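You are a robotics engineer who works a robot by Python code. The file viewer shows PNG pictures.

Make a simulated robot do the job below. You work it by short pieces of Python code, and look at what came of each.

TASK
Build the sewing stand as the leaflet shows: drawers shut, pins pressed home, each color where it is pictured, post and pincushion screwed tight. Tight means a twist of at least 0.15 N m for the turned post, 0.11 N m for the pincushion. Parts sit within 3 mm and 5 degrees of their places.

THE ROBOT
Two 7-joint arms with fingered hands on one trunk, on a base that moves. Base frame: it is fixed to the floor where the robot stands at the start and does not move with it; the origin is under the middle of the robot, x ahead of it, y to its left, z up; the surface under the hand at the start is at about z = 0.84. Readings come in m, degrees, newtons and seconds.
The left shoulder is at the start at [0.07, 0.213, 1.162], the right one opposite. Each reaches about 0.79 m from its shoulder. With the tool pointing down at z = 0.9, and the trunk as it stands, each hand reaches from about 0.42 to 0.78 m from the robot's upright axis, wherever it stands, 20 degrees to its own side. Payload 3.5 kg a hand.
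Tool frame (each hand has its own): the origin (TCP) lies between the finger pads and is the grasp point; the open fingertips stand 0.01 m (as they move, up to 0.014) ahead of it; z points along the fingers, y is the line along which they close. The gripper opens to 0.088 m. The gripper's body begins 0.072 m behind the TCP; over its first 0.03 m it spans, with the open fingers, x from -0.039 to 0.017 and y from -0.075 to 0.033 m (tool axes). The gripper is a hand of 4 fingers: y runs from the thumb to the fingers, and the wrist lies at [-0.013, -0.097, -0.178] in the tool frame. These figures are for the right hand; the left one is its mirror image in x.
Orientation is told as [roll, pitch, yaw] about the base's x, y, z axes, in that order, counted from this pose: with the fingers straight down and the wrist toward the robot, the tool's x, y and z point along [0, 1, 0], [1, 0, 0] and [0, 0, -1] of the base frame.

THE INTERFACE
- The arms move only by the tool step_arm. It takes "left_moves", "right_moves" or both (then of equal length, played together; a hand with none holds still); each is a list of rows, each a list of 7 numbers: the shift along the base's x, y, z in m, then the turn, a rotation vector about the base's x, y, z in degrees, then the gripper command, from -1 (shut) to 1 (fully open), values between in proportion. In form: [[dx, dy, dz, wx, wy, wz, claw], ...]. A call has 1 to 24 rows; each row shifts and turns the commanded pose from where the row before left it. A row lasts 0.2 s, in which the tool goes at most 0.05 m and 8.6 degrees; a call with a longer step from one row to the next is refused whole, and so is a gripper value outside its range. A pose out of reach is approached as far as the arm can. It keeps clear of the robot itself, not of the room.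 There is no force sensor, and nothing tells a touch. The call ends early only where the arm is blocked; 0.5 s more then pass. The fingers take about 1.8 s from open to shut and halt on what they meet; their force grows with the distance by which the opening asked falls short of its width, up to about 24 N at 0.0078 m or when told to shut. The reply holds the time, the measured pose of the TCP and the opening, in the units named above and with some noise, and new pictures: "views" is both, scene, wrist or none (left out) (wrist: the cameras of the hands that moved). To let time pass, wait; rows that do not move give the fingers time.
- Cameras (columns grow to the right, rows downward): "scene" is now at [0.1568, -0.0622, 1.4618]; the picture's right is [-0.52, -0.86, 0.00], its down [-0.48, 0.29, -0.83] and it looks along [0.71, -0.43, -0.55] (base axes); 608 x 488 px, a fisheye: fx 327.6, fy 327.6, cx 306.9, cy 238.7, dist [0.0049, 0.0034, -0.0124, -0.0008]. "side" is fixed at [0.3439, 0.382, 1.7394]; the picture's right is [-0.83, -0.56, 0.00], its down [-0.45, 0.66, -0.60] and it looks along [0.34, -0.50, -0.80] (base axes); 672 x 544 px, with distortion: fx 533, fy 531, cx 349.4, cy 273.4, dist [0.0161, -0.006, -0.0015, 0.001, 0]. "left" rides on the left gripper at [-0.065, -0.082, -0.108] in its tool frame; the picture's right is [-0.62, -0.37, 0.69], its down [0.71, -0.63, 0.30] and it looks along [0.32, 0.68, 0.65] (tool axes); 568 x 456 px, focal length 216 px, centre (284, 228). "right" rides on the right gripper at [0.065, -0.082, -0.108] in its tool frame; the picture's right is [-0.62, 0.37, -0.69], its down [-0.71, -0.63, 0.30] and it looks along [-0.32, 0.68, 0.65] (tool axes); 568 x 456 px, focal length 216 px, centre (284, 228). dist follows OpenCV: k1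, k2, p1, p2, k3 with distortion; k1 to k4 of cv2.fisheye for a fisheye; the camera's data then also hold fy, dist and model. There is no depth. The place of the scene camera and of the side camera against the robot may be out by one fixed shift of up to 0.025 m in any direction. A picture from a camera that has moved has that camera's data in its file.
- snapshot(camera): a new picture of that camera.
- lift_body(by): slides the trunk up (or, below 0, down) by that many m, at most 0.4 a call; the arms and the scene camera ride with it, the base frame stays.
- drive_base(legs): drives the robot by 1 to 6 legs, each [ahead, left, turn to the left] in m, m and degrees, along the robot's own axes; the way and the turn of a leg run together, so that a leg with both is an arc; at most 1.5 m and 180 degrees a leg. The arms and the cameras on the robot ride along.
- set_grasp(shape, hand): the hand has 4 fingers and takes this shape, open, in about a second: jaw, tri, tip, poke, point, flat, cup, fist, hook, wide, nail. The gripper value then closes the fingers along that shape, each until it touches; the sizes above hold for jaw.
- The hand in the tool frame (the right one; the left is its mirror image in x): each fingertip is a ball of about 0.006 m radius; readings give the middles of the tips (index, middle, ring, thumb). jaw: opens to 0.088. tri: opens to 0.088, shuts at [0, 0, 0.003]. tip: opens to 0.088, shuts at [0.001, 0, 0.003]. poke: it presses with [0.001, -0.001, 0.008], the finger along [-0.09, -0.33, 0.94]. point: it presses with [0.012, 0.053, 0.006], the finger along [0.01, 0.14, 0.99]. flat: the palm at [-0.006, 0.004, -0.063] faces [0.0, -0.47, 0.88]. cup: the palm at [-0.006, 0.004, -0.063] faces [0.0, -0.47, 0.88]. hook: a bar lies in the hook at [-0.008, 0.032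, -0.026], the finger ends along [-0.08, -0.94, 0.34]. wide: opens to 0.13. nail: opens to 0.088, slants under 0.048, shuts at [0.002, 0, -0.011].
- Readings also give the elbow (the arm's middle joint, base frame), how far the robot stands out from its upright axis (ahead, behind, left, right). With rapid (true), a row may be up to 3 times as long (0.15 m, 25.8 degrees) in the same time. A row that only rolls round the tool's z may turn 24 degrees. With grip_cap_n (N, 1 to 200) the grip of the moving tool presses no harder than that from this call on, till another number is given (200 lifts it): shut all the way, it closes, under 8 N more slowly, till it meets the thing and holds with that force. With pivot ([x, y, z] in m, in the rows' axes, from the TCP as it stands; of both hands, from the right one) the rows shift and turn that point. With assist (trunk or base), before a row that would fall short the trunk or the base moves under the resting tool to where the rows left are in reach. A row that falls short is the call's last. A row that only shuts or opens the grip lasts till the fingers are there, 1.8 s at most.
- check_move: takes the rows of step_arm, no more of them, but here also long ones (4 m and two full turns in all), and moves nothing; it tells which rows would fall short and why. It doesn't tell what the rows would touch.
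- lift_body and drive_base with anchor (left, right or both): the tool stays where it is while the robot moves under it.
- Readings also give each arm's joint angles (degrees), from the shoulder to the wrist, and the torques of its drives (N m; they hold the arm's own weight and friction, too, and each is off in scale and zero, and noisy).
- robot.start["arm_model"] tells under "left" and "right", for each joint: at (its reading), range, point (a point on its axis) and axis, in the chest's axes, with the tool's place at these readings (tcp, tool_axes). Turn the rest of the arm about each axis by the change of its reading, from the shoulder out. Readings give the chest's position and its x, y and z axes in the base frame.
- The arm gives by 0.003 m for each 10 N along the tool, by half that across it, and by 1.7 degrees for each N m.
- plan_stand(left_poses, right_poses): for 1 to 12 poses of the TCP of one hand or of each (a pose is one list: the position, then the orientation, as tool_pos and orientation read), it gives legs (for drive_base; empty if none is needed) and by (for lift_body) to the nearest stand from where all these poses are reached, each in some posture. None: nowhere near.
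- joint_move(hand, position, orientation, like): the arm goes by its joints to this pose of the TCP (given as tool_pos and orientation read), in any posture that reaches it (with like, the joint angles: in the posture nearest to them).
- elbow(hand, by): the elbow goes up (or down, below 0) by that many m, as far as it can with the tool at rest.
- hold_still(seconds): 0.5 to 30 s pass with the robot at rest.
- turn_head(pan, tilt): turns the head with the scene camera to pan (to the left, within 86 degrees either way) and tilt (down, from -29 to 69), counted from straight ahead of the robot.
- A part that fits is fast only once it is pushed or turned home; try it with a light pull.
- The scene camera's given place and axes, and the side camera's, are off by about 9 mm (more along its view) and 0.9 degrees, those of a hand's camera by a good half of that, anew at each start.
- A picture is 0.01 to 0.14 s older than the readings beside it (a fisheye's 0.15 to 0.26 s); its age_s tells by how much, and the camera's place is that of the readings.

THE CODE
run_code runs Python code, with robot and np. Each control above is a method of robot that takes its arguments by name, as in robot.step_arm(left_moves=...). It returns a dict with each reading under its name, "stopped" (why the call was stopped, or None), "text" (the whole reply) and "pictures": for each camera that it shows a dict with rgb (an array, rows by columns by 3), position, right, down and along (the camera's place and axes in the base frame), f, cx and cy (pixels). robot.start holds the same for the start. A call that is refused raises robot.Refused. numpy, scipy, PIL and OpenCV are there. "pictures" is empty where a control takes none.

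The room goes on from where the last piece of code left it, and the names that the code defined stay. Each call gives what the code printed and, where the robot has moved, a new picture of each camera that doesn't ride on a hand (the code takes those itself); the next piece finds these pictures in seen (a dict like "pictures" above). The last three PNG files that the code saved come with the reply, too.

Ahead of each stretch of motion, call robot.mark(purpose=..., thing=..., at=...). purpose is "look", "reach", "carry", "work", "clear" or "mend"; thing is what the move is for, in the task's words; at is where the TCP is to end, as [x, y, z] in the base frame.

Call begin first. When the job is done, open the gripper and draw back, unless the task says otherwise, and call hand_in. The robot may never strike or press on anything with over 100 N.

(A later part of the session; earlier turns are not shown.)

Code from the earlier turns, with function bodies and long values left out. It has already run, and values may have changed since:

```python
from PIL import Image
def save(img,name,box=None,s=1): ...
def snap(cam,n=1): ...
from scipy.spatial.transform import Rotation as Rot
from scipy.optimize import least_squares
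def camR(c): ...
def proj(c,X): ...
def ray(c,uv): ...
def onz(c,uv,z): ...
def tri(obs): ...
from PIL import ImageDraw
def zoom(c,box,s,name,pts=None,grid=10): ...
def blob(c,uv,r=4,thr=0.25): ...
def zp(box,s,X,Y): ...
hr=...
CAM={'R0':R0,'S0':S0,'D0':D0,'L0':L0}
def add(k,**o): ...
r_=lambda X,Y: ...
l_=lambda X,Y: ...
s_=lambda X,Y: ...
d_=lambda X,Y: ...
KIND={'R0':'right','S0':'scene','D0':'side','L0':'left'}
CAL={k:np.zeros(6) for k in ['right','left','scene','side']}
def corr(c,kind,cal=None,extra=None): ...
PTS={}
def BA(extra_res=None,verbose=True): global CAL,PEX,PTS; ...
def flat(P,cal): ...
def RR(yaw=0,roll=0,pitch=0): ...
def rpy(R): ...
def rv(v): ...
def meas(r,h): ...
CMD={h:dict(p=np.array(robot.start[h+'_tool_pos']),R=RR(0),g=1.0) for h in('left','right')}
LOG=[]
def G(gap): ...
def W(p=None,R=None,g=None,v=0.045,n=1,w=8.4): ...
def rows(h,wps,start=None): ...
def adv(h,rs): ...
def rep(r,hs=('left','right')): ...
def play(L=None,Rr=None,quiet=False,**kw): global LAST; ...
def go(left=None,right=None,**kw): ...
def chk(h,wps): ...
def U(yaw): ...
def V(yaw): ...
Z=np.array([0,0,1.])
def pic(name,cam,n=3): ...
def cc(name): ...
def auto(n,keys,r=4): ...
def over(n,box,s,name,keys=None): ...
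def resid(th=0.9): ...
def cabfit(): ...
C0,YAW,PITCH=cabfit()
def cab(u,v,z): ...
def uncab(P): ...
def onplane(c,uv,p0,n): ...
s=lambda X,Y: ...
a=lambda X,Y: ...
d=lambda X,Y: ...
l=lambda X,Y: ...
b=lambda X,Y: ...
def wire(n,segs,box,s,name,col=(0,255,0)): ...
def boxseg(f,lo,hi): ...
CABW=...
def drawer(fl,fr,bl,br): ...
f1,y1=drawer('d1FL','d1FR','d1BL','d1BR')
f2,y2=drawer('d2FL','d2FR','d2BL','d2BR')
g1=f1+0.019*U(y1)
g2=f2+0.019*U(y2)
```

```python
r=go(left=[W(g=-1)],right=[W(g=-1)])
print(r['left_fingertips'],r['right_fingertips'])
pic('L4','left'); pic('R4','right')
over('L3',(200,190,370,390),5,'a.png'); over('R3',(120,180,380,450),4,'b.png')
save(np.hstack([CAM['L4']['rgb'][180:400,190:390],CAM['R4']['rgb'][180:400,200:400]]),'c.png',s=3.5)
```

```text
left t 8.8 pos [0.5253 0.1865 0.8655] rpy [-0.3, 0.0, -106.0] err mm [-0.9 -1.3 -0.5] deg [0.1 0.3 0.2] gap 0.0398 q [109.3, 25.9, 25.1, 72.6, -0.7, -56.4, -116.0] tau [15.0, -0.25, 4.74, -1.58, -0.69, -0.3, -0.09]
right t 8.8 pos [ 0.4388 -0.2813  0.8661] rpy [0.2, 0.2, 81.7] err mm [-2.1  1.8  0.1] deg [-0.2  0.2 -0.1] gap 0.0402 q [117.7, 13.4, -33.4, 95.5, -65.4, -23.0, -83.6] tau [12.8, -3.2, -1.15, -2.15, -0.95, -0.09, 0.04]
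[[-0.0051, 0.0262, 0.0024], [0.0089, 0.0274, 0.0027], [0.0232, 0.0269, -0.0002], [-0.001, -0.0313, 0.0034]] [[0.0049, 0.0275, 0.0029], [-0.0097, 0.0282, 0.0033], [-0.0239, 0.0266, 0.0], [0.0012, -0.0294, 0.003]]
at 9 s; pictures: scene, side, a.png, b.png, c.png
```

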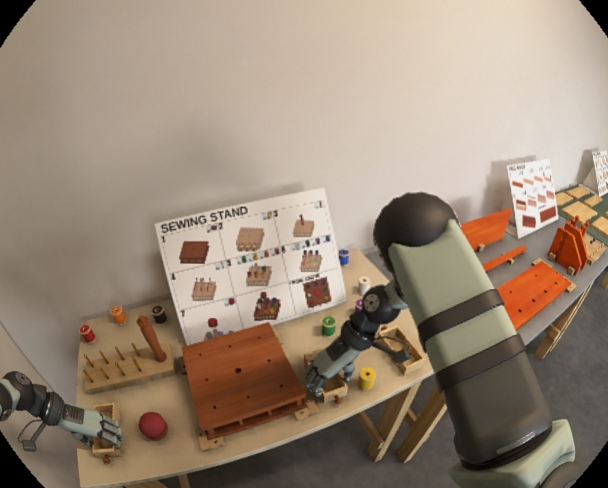

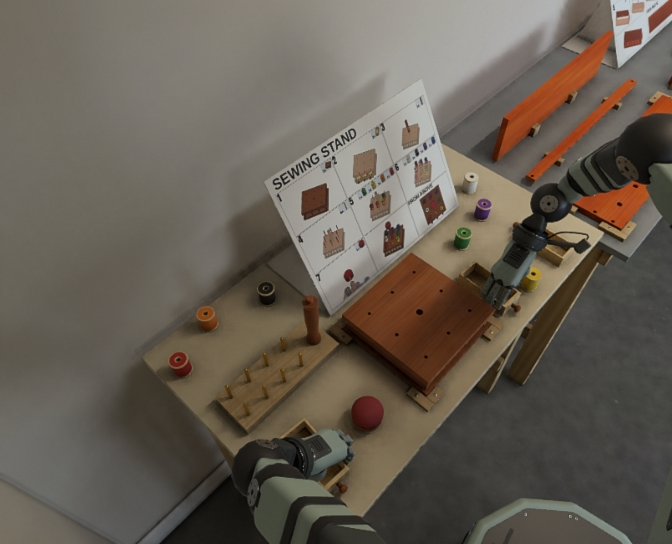

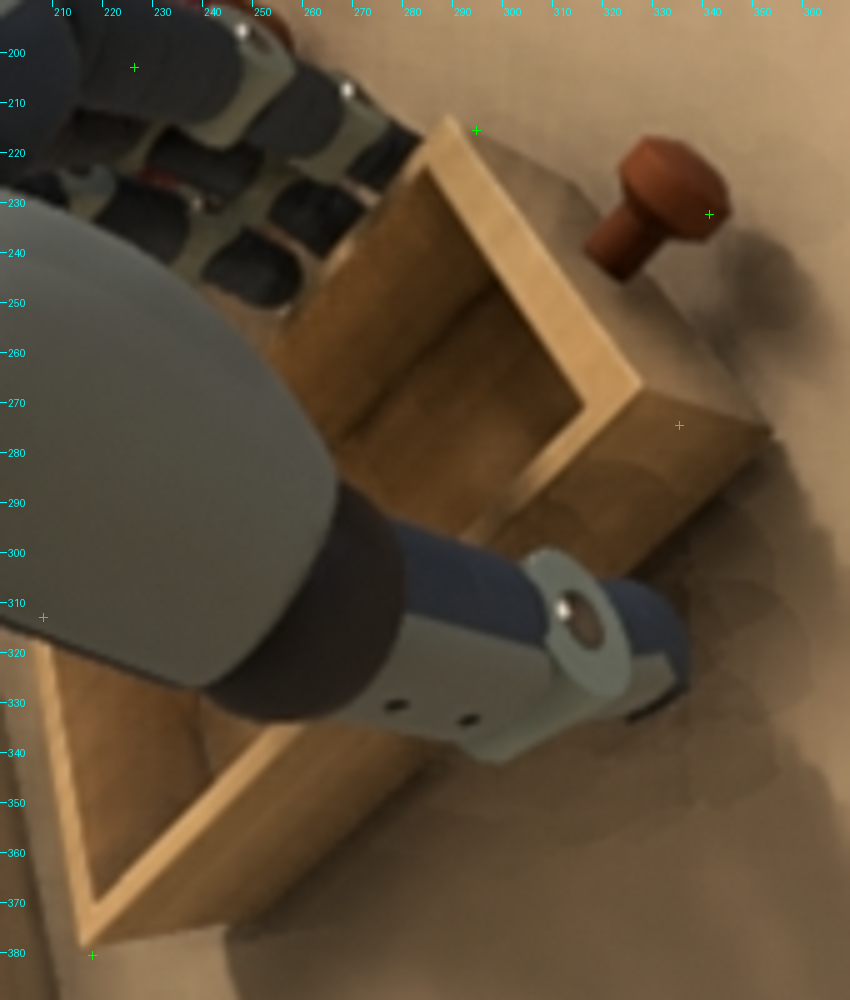

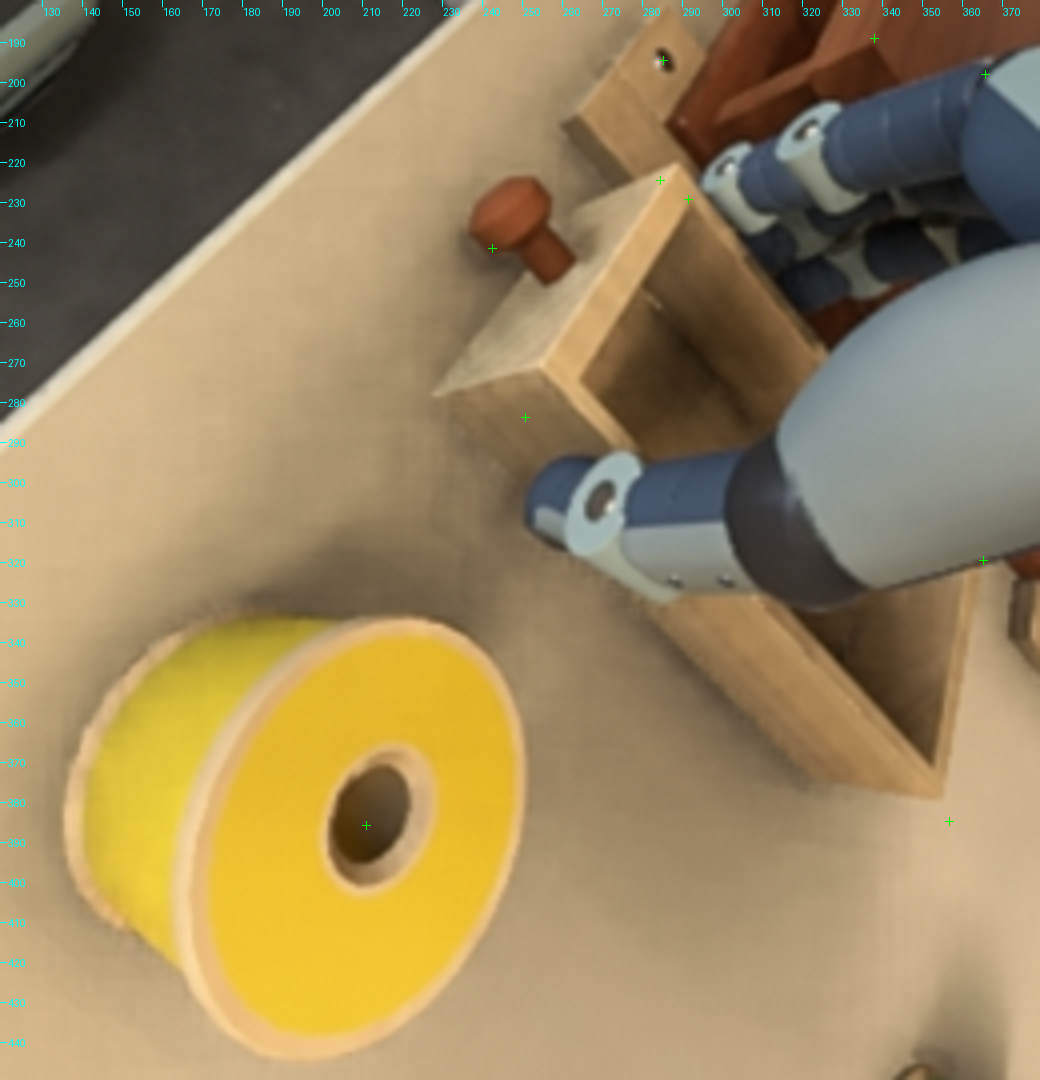

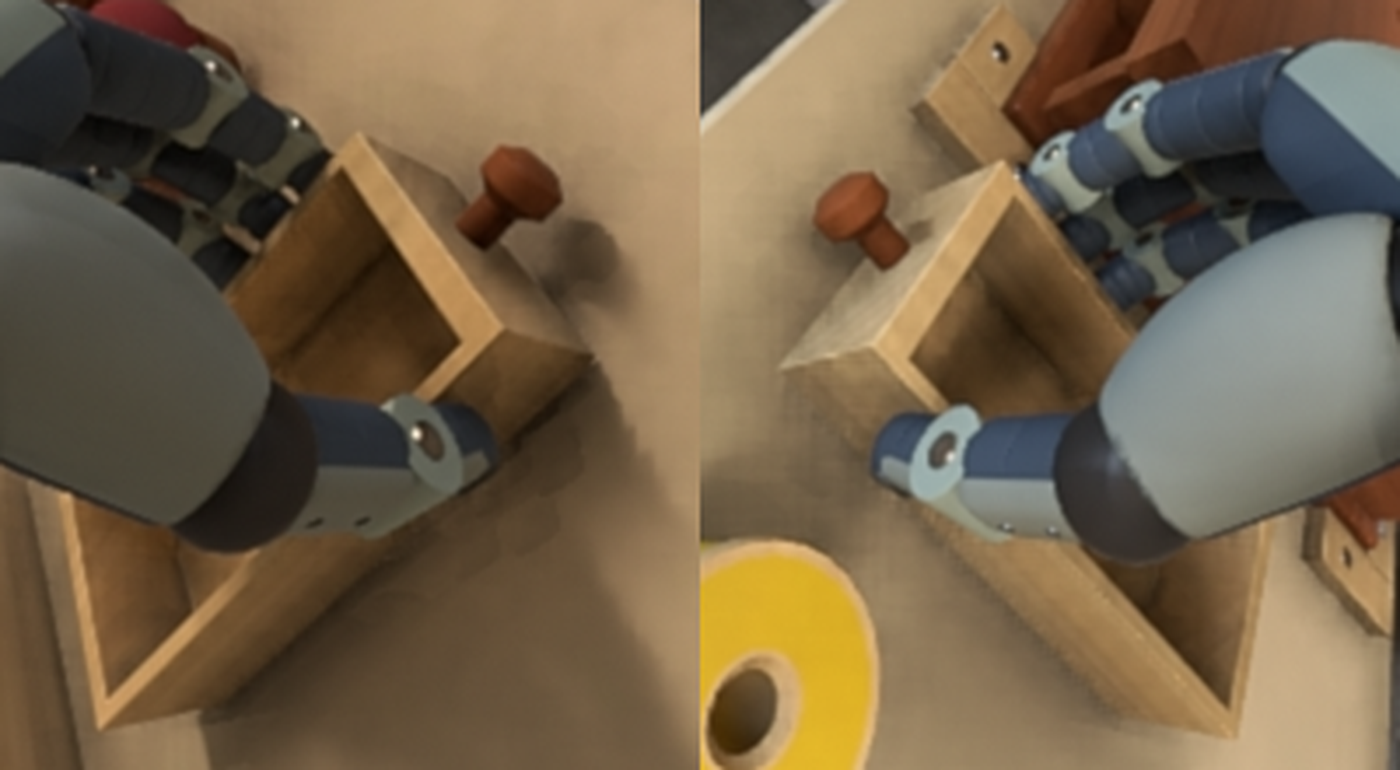

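```python
for r,c in LOG: print(r['time'],r['right_finger_gap'],r['right_fingertips'],'\n   ',r['left_finger_gap'],r['left_fingertips'])
pic('D4','side'); pic('S4','scene')
a=np.hstack([CAM['D1']['rgb'][250:330,450:545],CAM['D4']['rgb'][250:330,450:545]]); save(a,'a.png',s=7)
over('R4',(200,180,380,400),5,'b.png'); over('L4',(200,190,370,390),5,'c.png')
```

```text
2.5 0.0878 [[0.0051, 0.0491, 0.0015], [-0.0081, 0.0501, 0.0026], [-0.0227, 0.0498, -0.0002], [0.0001, -0.0505, 0.0006]] 
    0.0878 [[-0.0046, 0.0499, 0.0015], [0.0094, 0.0503, 0.0034], [0.0228, 0.0501, 0.0], [-0.001, -0.0502, 0.0009]]
4.6 0.0756 [[0.0048, 0.0413, 0.0056], [-0.0092, 0.043, 0.0027], [-0.0225, 0.0441, -0.0007], [0.0004, -0.0413, 0.0022]] 
    0.0758 [[-0.0055, 0.0415, 0.0046], [0.01, 0.043, 0.0036], [0.023, 0.0437, -0.0001], [0.0, -0.0419, 0.0031]]
6.8 0.066 [[0.0054, 0.04, 0.004], [-0.0094, 0.037, 0.0034], [-0.0226, 0.0394, -0.0003], [-0.0008, -0.0328, 0.0031]] 
    0.0686 [[-0.0048, 0.0397, 0.0031], [0.0092, 0.0397, 0.004], [0.0224, 0.041, -0.0001], [0.0004, -0.0404, 0.0025]]
8.8 0.0402 [[0.0049, 0.0275, 0.0029], [-0.0097, 0.0282, 0.0033], [-0.0239, 0.0266, 0.0], [0.0012, -0.0294, 0.003]] 
    0.0398 [[-0.0051, 0.0262, 0.0024], [0.0089, 0.0274, 0.0027], [0.0232, 0.0269, -0.0002], [-0.001, -0.0313, 0.0034]]
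at 9 s; pictures: a.png, b.png, c.png
```

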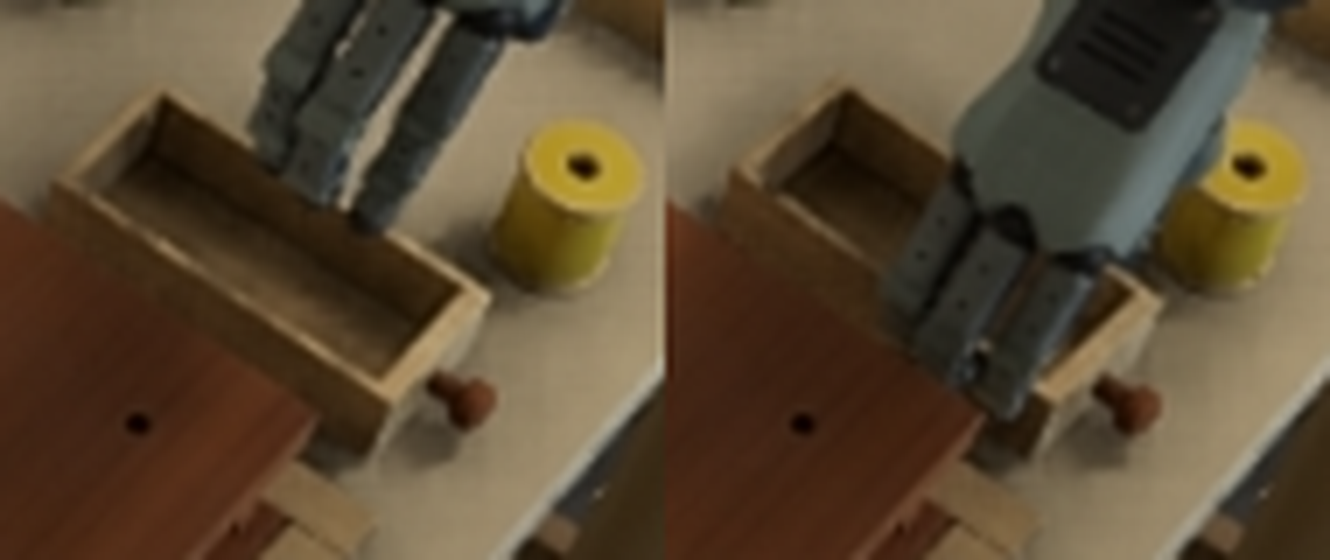

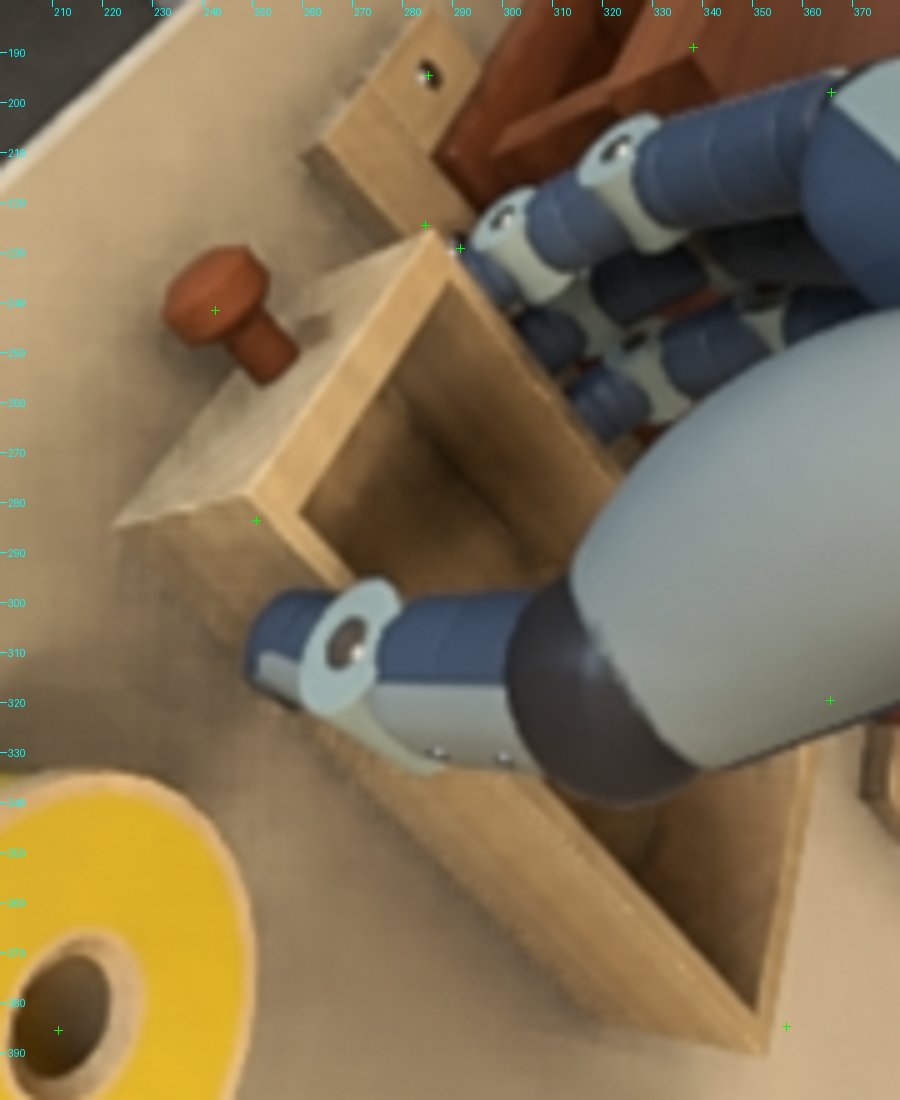

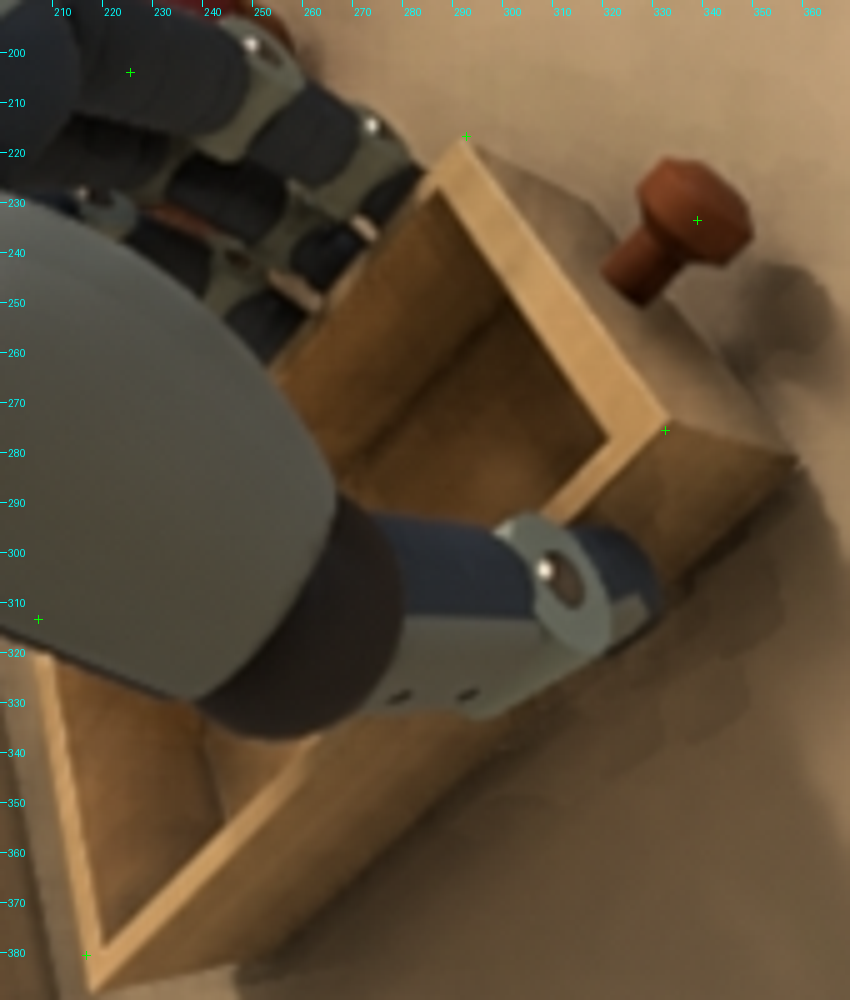

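```python
def show(n,box,s,pts,z=0.874):
    P=[onz(cc(n),zp(box,s,*p),z) for p in pts]; print(n,np.array(P).ravel()); 
    d=P[0]-P[1]; e=P[2]-P[1]; print('  w',np.linalg.norm(d),'len',np.linalg.norm(e),'yaw',np.degrees(np.arctan2(e[1],e[0])),np.degrees(np.arctan2(d[1],d[0])))
show('R3',(120,180),4,[(679,163),(543,363),(941,799)])
show('R4',(200,180),5,[(433,229),(250,492),(765,1055)])
show('L3',(200,190),5,[(448,115),(645,384),(81,947)])
show('L4',(200,190),5,[(464,139),(671,418),(92,993)])
print(PTS['d2FL'],PTS['d2FR'],PTS['d2BR']); print(PTS['d1FR'],PTS['d1FL'],PTS['d1BL'])
for n,box,s,t,b_ in [('R4',(200,180),5,(250,492),(113,526)),('L4',(200,190),5,(671,418),(798,457))]:
    c=cc(n); T=onz(c,zp(box,s,*t),0.874); d=ray(c,zp(box,s,*b_)); k=((T-c['position'])[:2]@d[:2])/(d[:2]@d[:2]); print(T,c['position']+k*d)
```

```text
R3 [ 0.4275 -0.2486  0.874   0.4181 -0.2976  0.874   0.5279 -0.3193  0.874 ]
  w 0.04989569242639611 len 0.11194476876481872 yaw -11.188143134725799 79.1733882352692
R4 [ 0.4265 -0.2546  0.874   0.4167 -0.3035  0.874   0.526  -0.3266  0.874 ]
  w 0.049871251104614205 len 0.11168765173071697 yaw -11.936043548552417 78.66572050665619
L3 [0.5015 0.162  0.874  0.5137 0.2117 0.874  0.6264 0.1832 0.874 ]
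  w 0.051161844928969295 len 0.11623844482463999 yaw -14.185342596662581 -103.81295372591745
L4 [0.5016 0.1684 0.874  0.5134 0.2175 0.874  0.626  0.1902 0.874 ]
  w 0.05052753783041728 len 0.11585818866943658 yaw -13.646332655267766 -103.52488041765135
[ 0.4252 -0.2551  0.874 ] [ 0.419  -0.3057  0.8739] [ 0.5305 -0.3219  0.8743]
[0.5011 0.1684 0.8738] [0.5148 0.2178 0.8741] [0.6244 0.186  0.8742]
[ 0.4167 -0.3035  0.874 ] [ 0.4166 -0.3034  0.8443]
[0.5134 0.2175 0.874 ] [0.5134 0.2175 0.8452]
at 9 s; pictures: none, as the robot has not moved
```

```python
def spline(ps,step=0.04,n=None):
    # rows along a smooth curve through the points, slow at both ends
    from scipy.interpolate import CubicSpline,PchipInterpolator
    ps=np.array(ps); s=np.r_[0,np.cumsum(np.linalg.norm(np.diff(ps,axis=0),axis=1))]
    f=PchipInterpolator(s,ps); n=n or max(2,int(np.ceil(s[-1]/step*1.25)))
    t=np.linspace(0,1,n+1)[1:]; e=t-0.4*np.sin(2*np.pi*t)/(2*np.pi)*0.6
    return f(e*s[-1]),e
def curve(h,ps,R=None,g=None,step=0.036,n=None,r0=0.0,r1=1.0,start=None):
    st=start or CMD[h]; R0_=st['R']; R=R0_ if R is None else R
    a=R if (isinstance(R,np.ndarray) and R.shape==(3,)) else np.degrees(Rot.from_matrix(R@R0_.T).as_rotvec())
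    while True:
        P,e=spline([st['p']]+list(ps),step,n); t=np.arange(1,len(e)+1)/len(e); fr=np.clip((t-r0)/(r1-r0),0,1)
        if np.diff(np.r_[0,fr]).max()*np.linalg.norm(a)<=8.5 and np.linalg.norm(np.diff(np.vstack([st['p'],P]),axis=0),axis=1).max()<0.049: break
        n=len(e)+1
    return [W(p,rv(a*f)@R0_,g if i==0 else None,v=0.05,w=8.6) for i,(p,f) in enumerate(zip(P,fr))]
zT=0.866-C0[2]
tg=cab(-0.212,0.001,zT+0.0145)
wp=curve('right',[CMD['right']['p']+0.025*Z-0.005*U(YAW),cab(-0.2,-0.14,zT+0.03),cab(-0.22,-0.06,zT+0.025),tg],RR(YAW+90+3.6))
chk('right',wp)
robot.mark(purpose='carry',thing='drawer',at=list(cab(-0.14,0,zT+0.013)))
r=go(right=wp,left=[W(CMD['left']['p']+0.045*Z,v=0.015)])
pic('R5','right'); pic('L5','left'); pic('S5','scene'); pic('D5','side')
zoom(CAM['R5'],(200,190,460,420),4.5,'a.png'); zoom(CAM['S5'],(200,390,330,488),9,'b.png'); zoom(CAM['L5'],(200,100,370,400),4,'c.png')
```

```text
every row is in reach
right fingertips at the last pose, as now bent (base frame): [[0.337, -0.074, 0.878], [0.352, -0.075, 0.878], [0.366, -0.077, 0.881], [0.336, -0.131, 0.878]]
left t 11.3 pos [0.5261 0.1881 0.9095] rpy [-0.3, 0.0, -106.0] err mm [-0.1  0.3 -1.5] deg [0.1 0.3 0.2] gap 0.0389 q [115.6, 27.7, 27.0, 76.2, 4.9, -58.7, -117.0] tau [15.03, -1.05, 5.23, -1.7, -0.63, -0.32, -0.07]
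right t 11.3 pos [ 0.3416 -0.1008  0.8805] rpy [0.2, -0.1, 85.2] err mm [0.2 1.2 0. ] deg [0.1 0.2 0. ] gap 0.0395 q [129.3, -11.4, -17.5, 131.0, -57.8, 0.9, -87.9] tau [11.06, 1.02, -0.87, -0.18, -1.17, 0.01, 0.0]
at 11 s; pictures: scene, side, a.png, b.png, c.png
```

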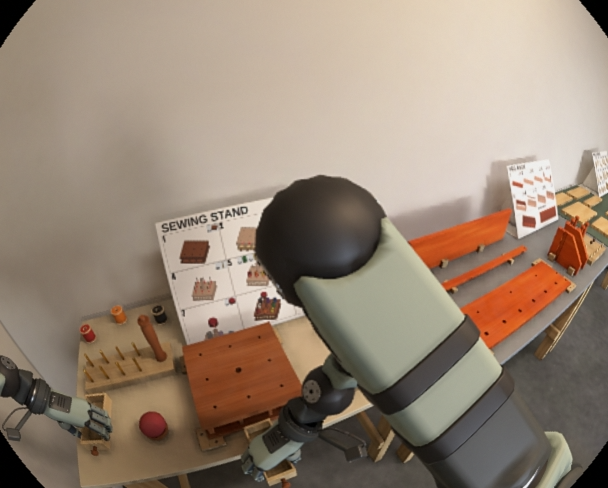

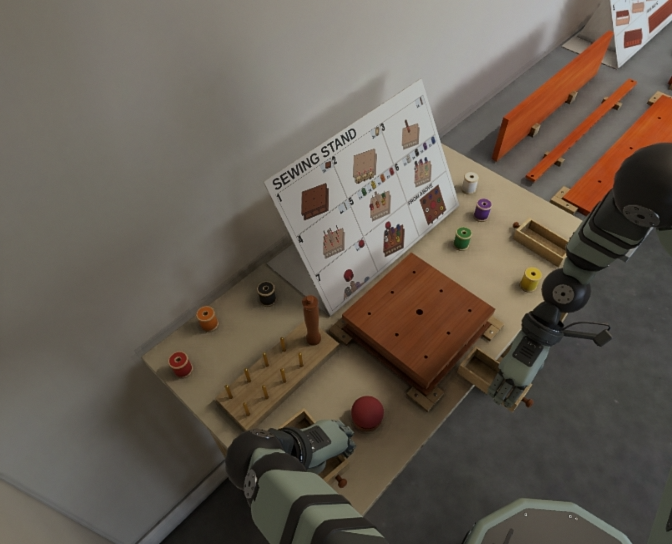

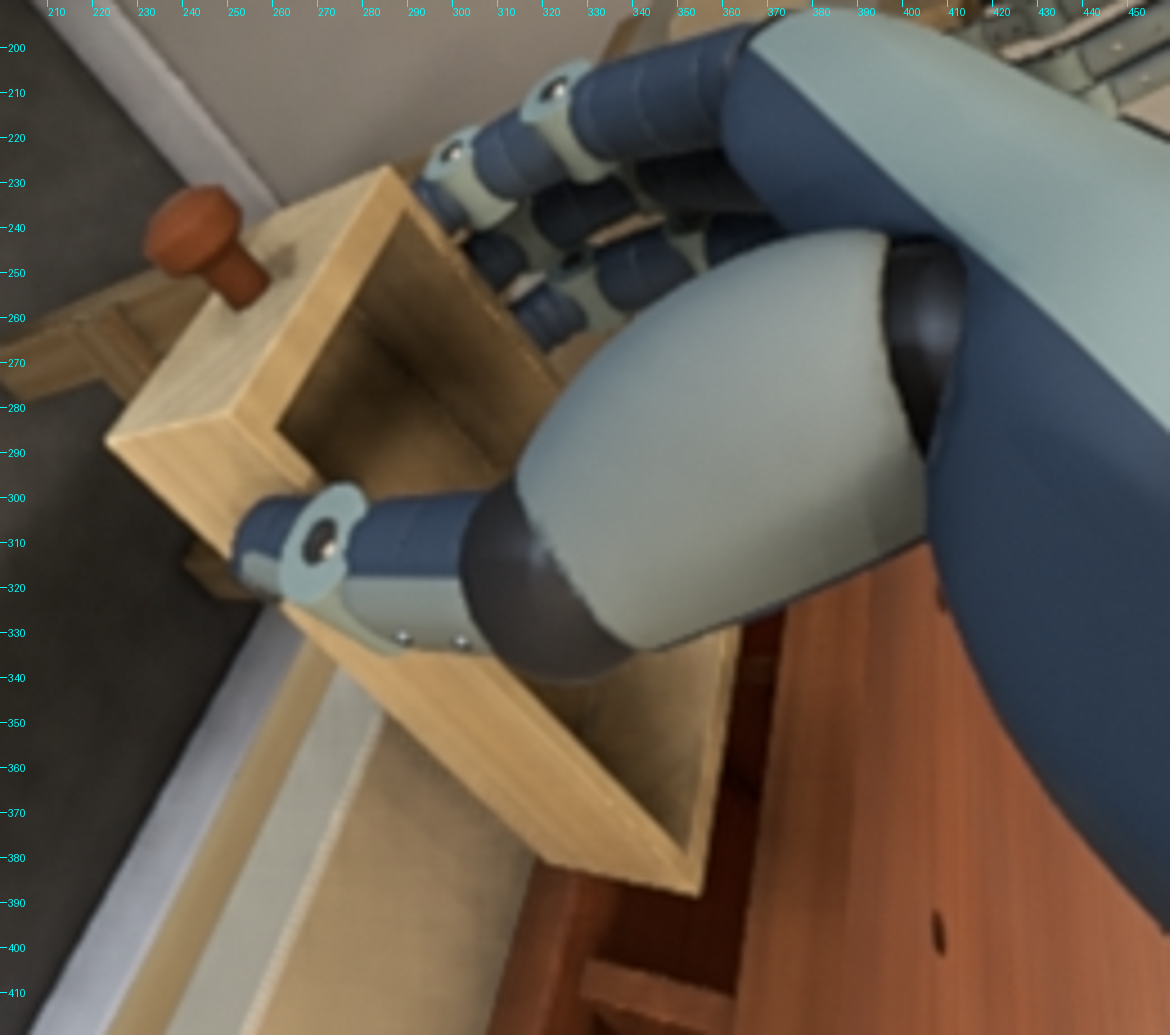

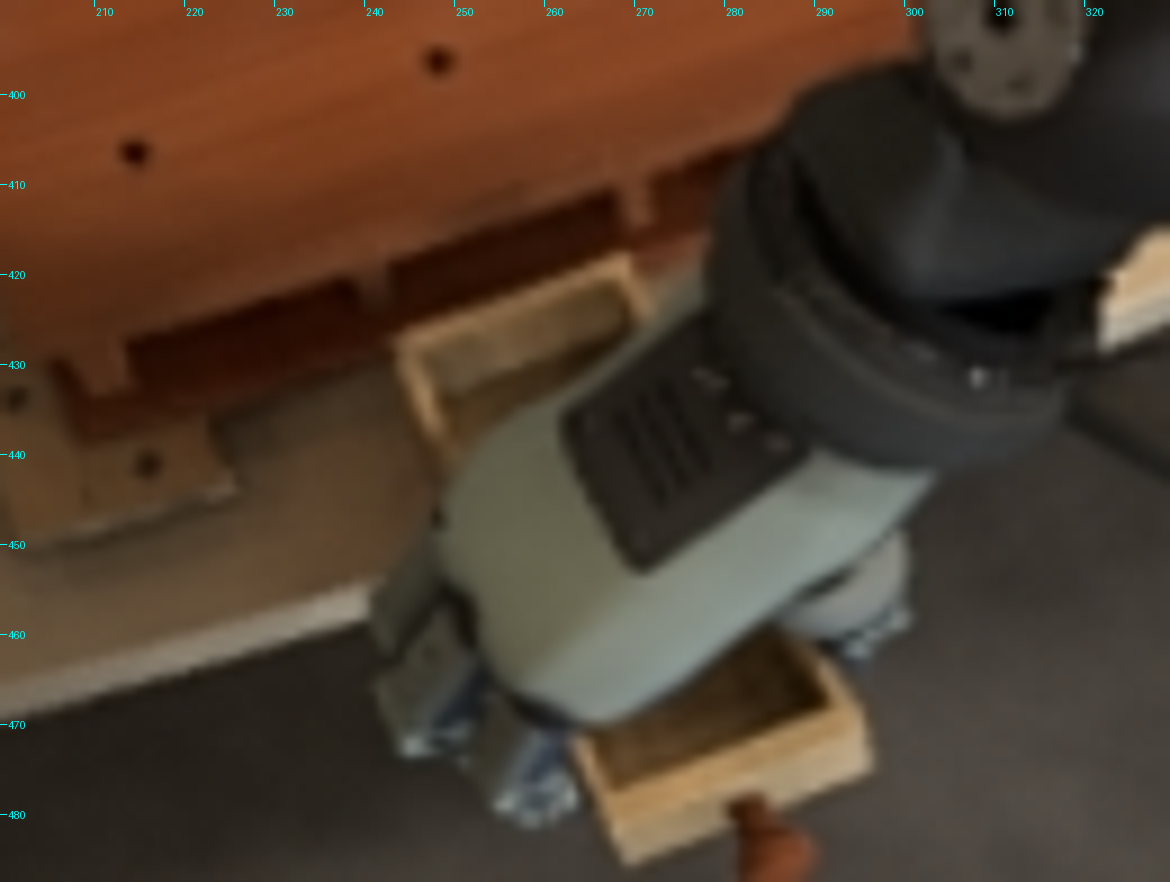

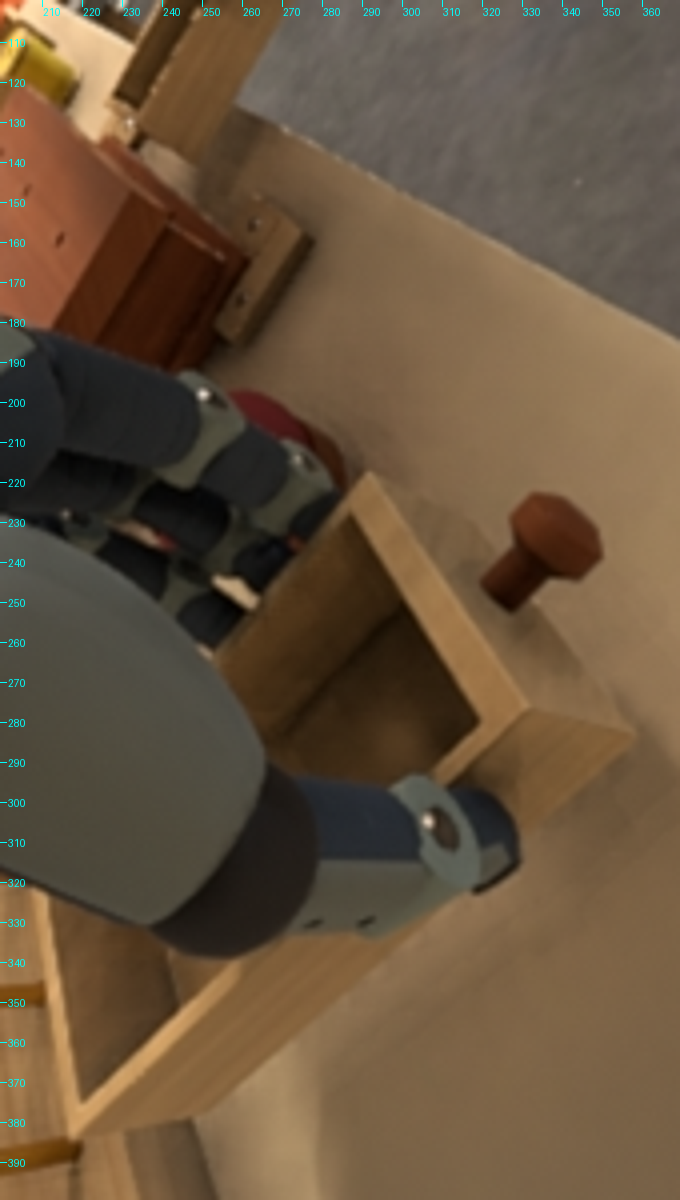

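```python
def refit(n,keys,r=4,extra=()):
    # small pose correction of one picture from known holes
    c=corr(CAM[n],KIND[n]); ob=[]
    for k in keys:
        u=proj(c,PTS[k])[0]; ob.append((PTS[k],blob(c,u,r+(3 if k=='C' else 0))))
    ob+=list(extra)
    X=np.array([o[0] for o in ob]); uv=np.array([o[1] for o in ob])
    s=least_squares(lambda e:np.r_[((proj(corr(CAM[n],KIND[n],CAL,e),X)-uv)/0.3).ravel(),e/np.array([.0006]*3+[.002]*3)],np.zeros(6),x_scale=.001,loss='soft_l1')
    PEX[n]=s.x; print(n,'pre',np.round(proj(c,X)-uv,1).tolist(),'ex',s.x[:3]*1000,np.degrees(s.x[3:]))
refit('S5',['BL','BM','BR','ML','C','MR','FL','FM'],3)
DW,DL,DH=0.050,0.1135,0.030
def dpt(x,p): return cab(*(x[:3]+Rot.from_euler('xyz',x[3:6],degrees=True).apply(p)))
def dfit(obs,x0,free=False):
    # model origin: middle of the rear end's bottom edge; keys like 'FLt'
    def P(k,d): return np.array([-d[1] if k[0]=='F' else 0,d[0]/2*(1 if k[1]=='L' else -1),d[2] if k[2]=='t' else 0])
    def res(x): return np.r_[np.ravel([(proj(cc(n),dpt(x,P(k,x[6:])))[0]-uv)/0.5 for n,k,uv in obs]),(x[6:]-[DW,DL,DH])/(0.001 if free else 0.0001)]
    s=least_squares(res,np.r_[x0,DW,DL,DH],x_scale=[.001]*3+[1]*3+[.001]*3); print('drawer rear-bottom uvz',s.x[:3],'rpy',s.x[3:6],'dims',s.x[6:],'res',np.round(s.fun*.5,1)); return s.x
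a=lambda X,Y: zp((200,190),4.5,X,Y); s_=lambda X,Y: zp((200,390),9,X,Y)
ob=[('R5','FLt',a(388,165)),('R5','FRt',a(230,413)),('R5','FRb',a(104,440)),('R5','BRt',a(700,895)),('R5','BRb',a(545,862))]
x=dfit(ob,[-.115,0,-.046,0,0,0])
ob+=[('S5','BLt',s_(397,345)),('S5','BRt',s_(628,253)),('S5','FLt',s_(608,822)),('S5','FLb',s_(628,866)),('S5','FRb',s_(872,768)),('S5','FRt',s_(858,708))]
x=dfit(ob,[-.115,0,-.046,0,0,0],True)
CABW=boxseg(cab,(-.098,-.1005,-.016),(.1,.1005,0))+boxseg(cab,(-.101,-.1005,-.061),(.1,.1005,-.049))
for v in(-.0585,0,.0585): CABW+=boxseg(cab,(-.094,v-.0263,-.049),(-.0939,v+.0263,-.016))
DWI=lambda x: boxseg(lambda *p:dpt(x,np.array(p)),(-x[7],-x[6]/2,0),(0,x[6]/2,x[8]))
wire('R5',CABW+DWI(x),(280,300,440,456),7,'a.png'); zoom(CAM['R5'],(280,300,440,456),7,'b.png'); wire('D5',DWI(x),(440,330,550,420),9,'c.png')
```

```text
S5 pre [[-0.1, -0.1], [-0.1, -0.2], [-0.2, 0.1], [-0.2, 0.0], [-0.1, -0.0], [0.0, 0.0], [0.0, -0.1], [-0.3, -0.1]] ex [-0.0275 -0.0122  0.0067] [ 0.0039 -0.011   0.0158]
drawer rear-bottom uvz [-0.1153  0.0062 -0.0453] rpy [0.308  0.3275 1.9956] dims [0.05   0.1135 0.03  ] res [ 0.3  0.  -0.1 -0.2 -0.1  0.2 -0.1 -0.2  0.1  0.1 -0.   0.  -0. ]
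drawer rear-bottom uvz [-0.118   0.0046 -0.0432] rpy [0.0987 1.0443 2.2964] dims [0.0491 0.1123 0.0292] res [ 0.4 -0.3  0.2  0.1 -0.4  0.3 -0.2  0.1 -0.   0.3 -0.5 -0.3 -1.   0.6  0.5  0.1  0.2 -0.6 -0.6 -0.4  0.1  1.7 -0.4 -0.6 -0.4]
at 11 s; pictures: a.png, b.png, c.png
```

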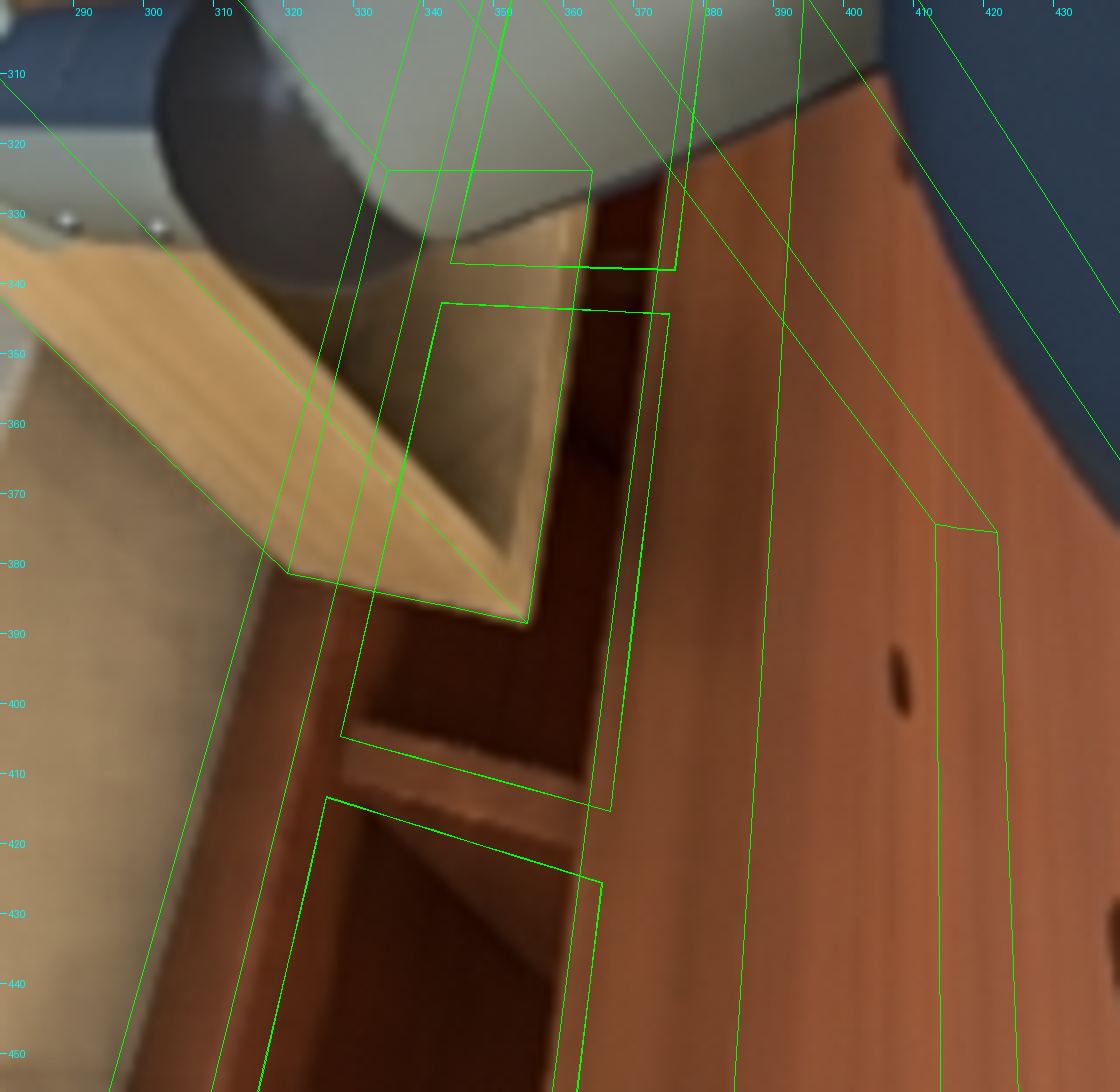

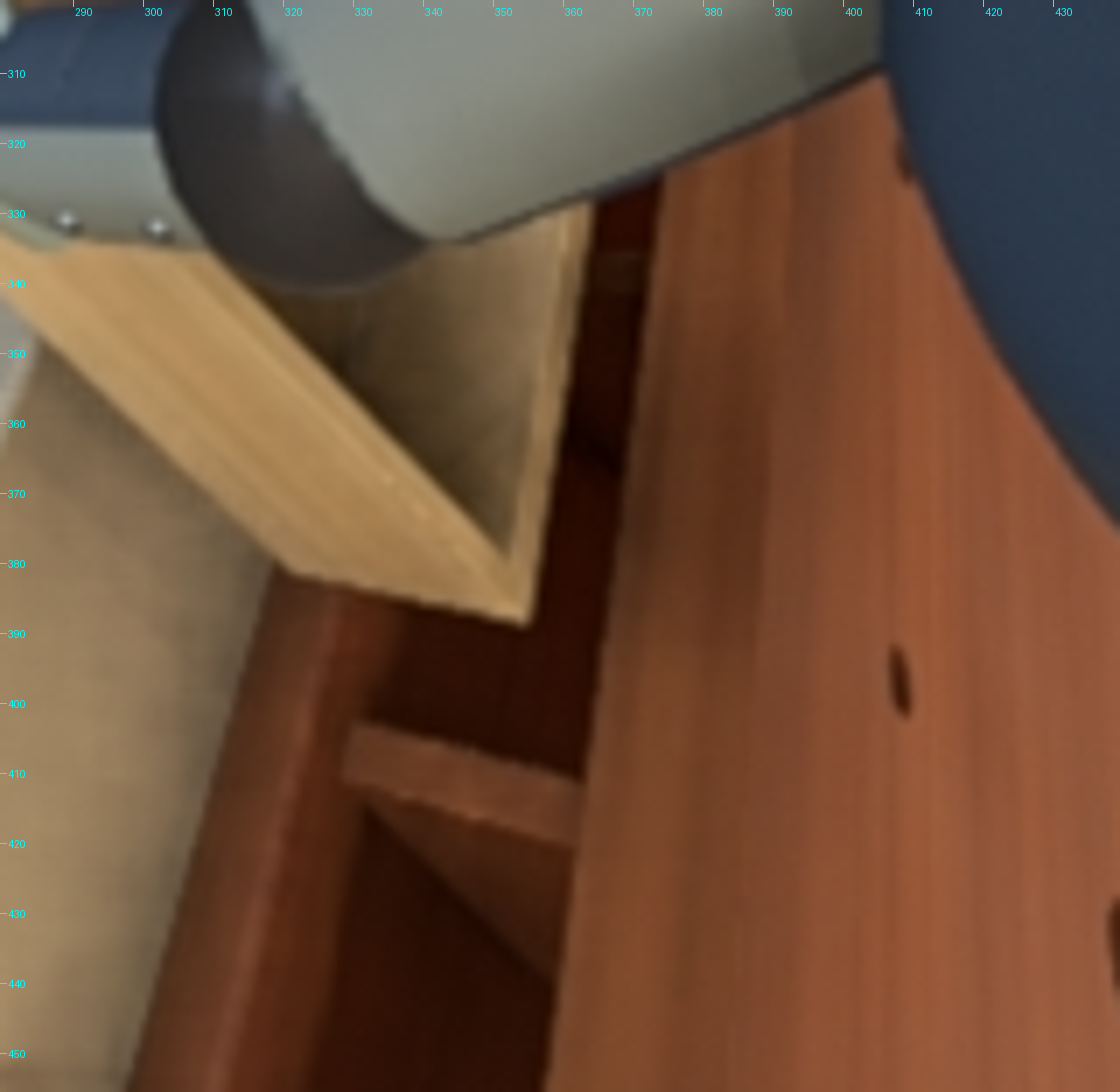

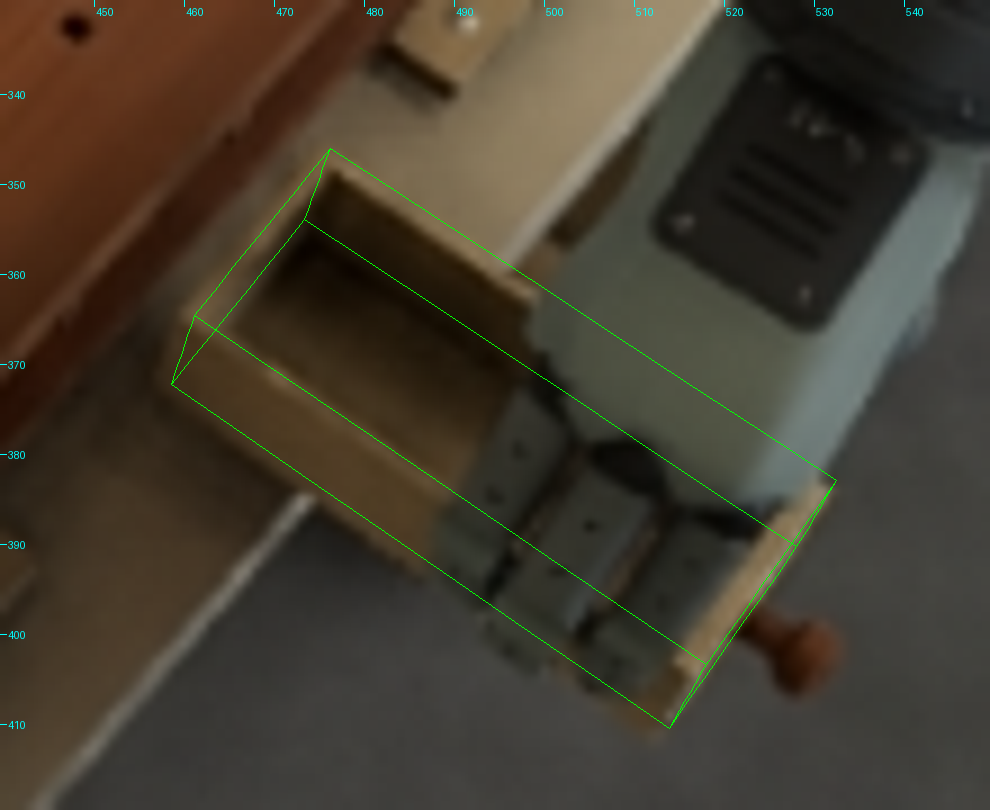

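```python
p=CMD['right']['p']+0.008*U(YAW)-0.0015*V(YAW)-0.0021*Z
r=go(right=[W(p,rv([0,0,-2.0])@CMD['right']['R'],n=2),W(p+0.0065*U(YAW),n=1)])
pic('R6','right'); pic('S6','scene')
zoom(CAM['R6'],(200,190,460,420),4.5,'a.png'); zoom(CAM['S6'],(200,390,330,488),9,'b.png'); zoom(CAM['R6'],(300,320,400,420),10,'c.png')
```

```text
right t 13.0 pos [ 0.3536 -0.1049  0.8783] rpy [0.0, 0.0, 83.1] err mm [-1.9  0.7 -0.1] deg [ 0.   0.  -0.1] gap 0.0395 q [128.7, -10.5, -18.1, 128.9, -57.4, 0.9, -85.6] tau [10.6, 0.85, -0.85, -0.89, -1.16, -0.14, -0.03]
at 13 s; pictures: scene, side, a.png, b.png, c.png
```

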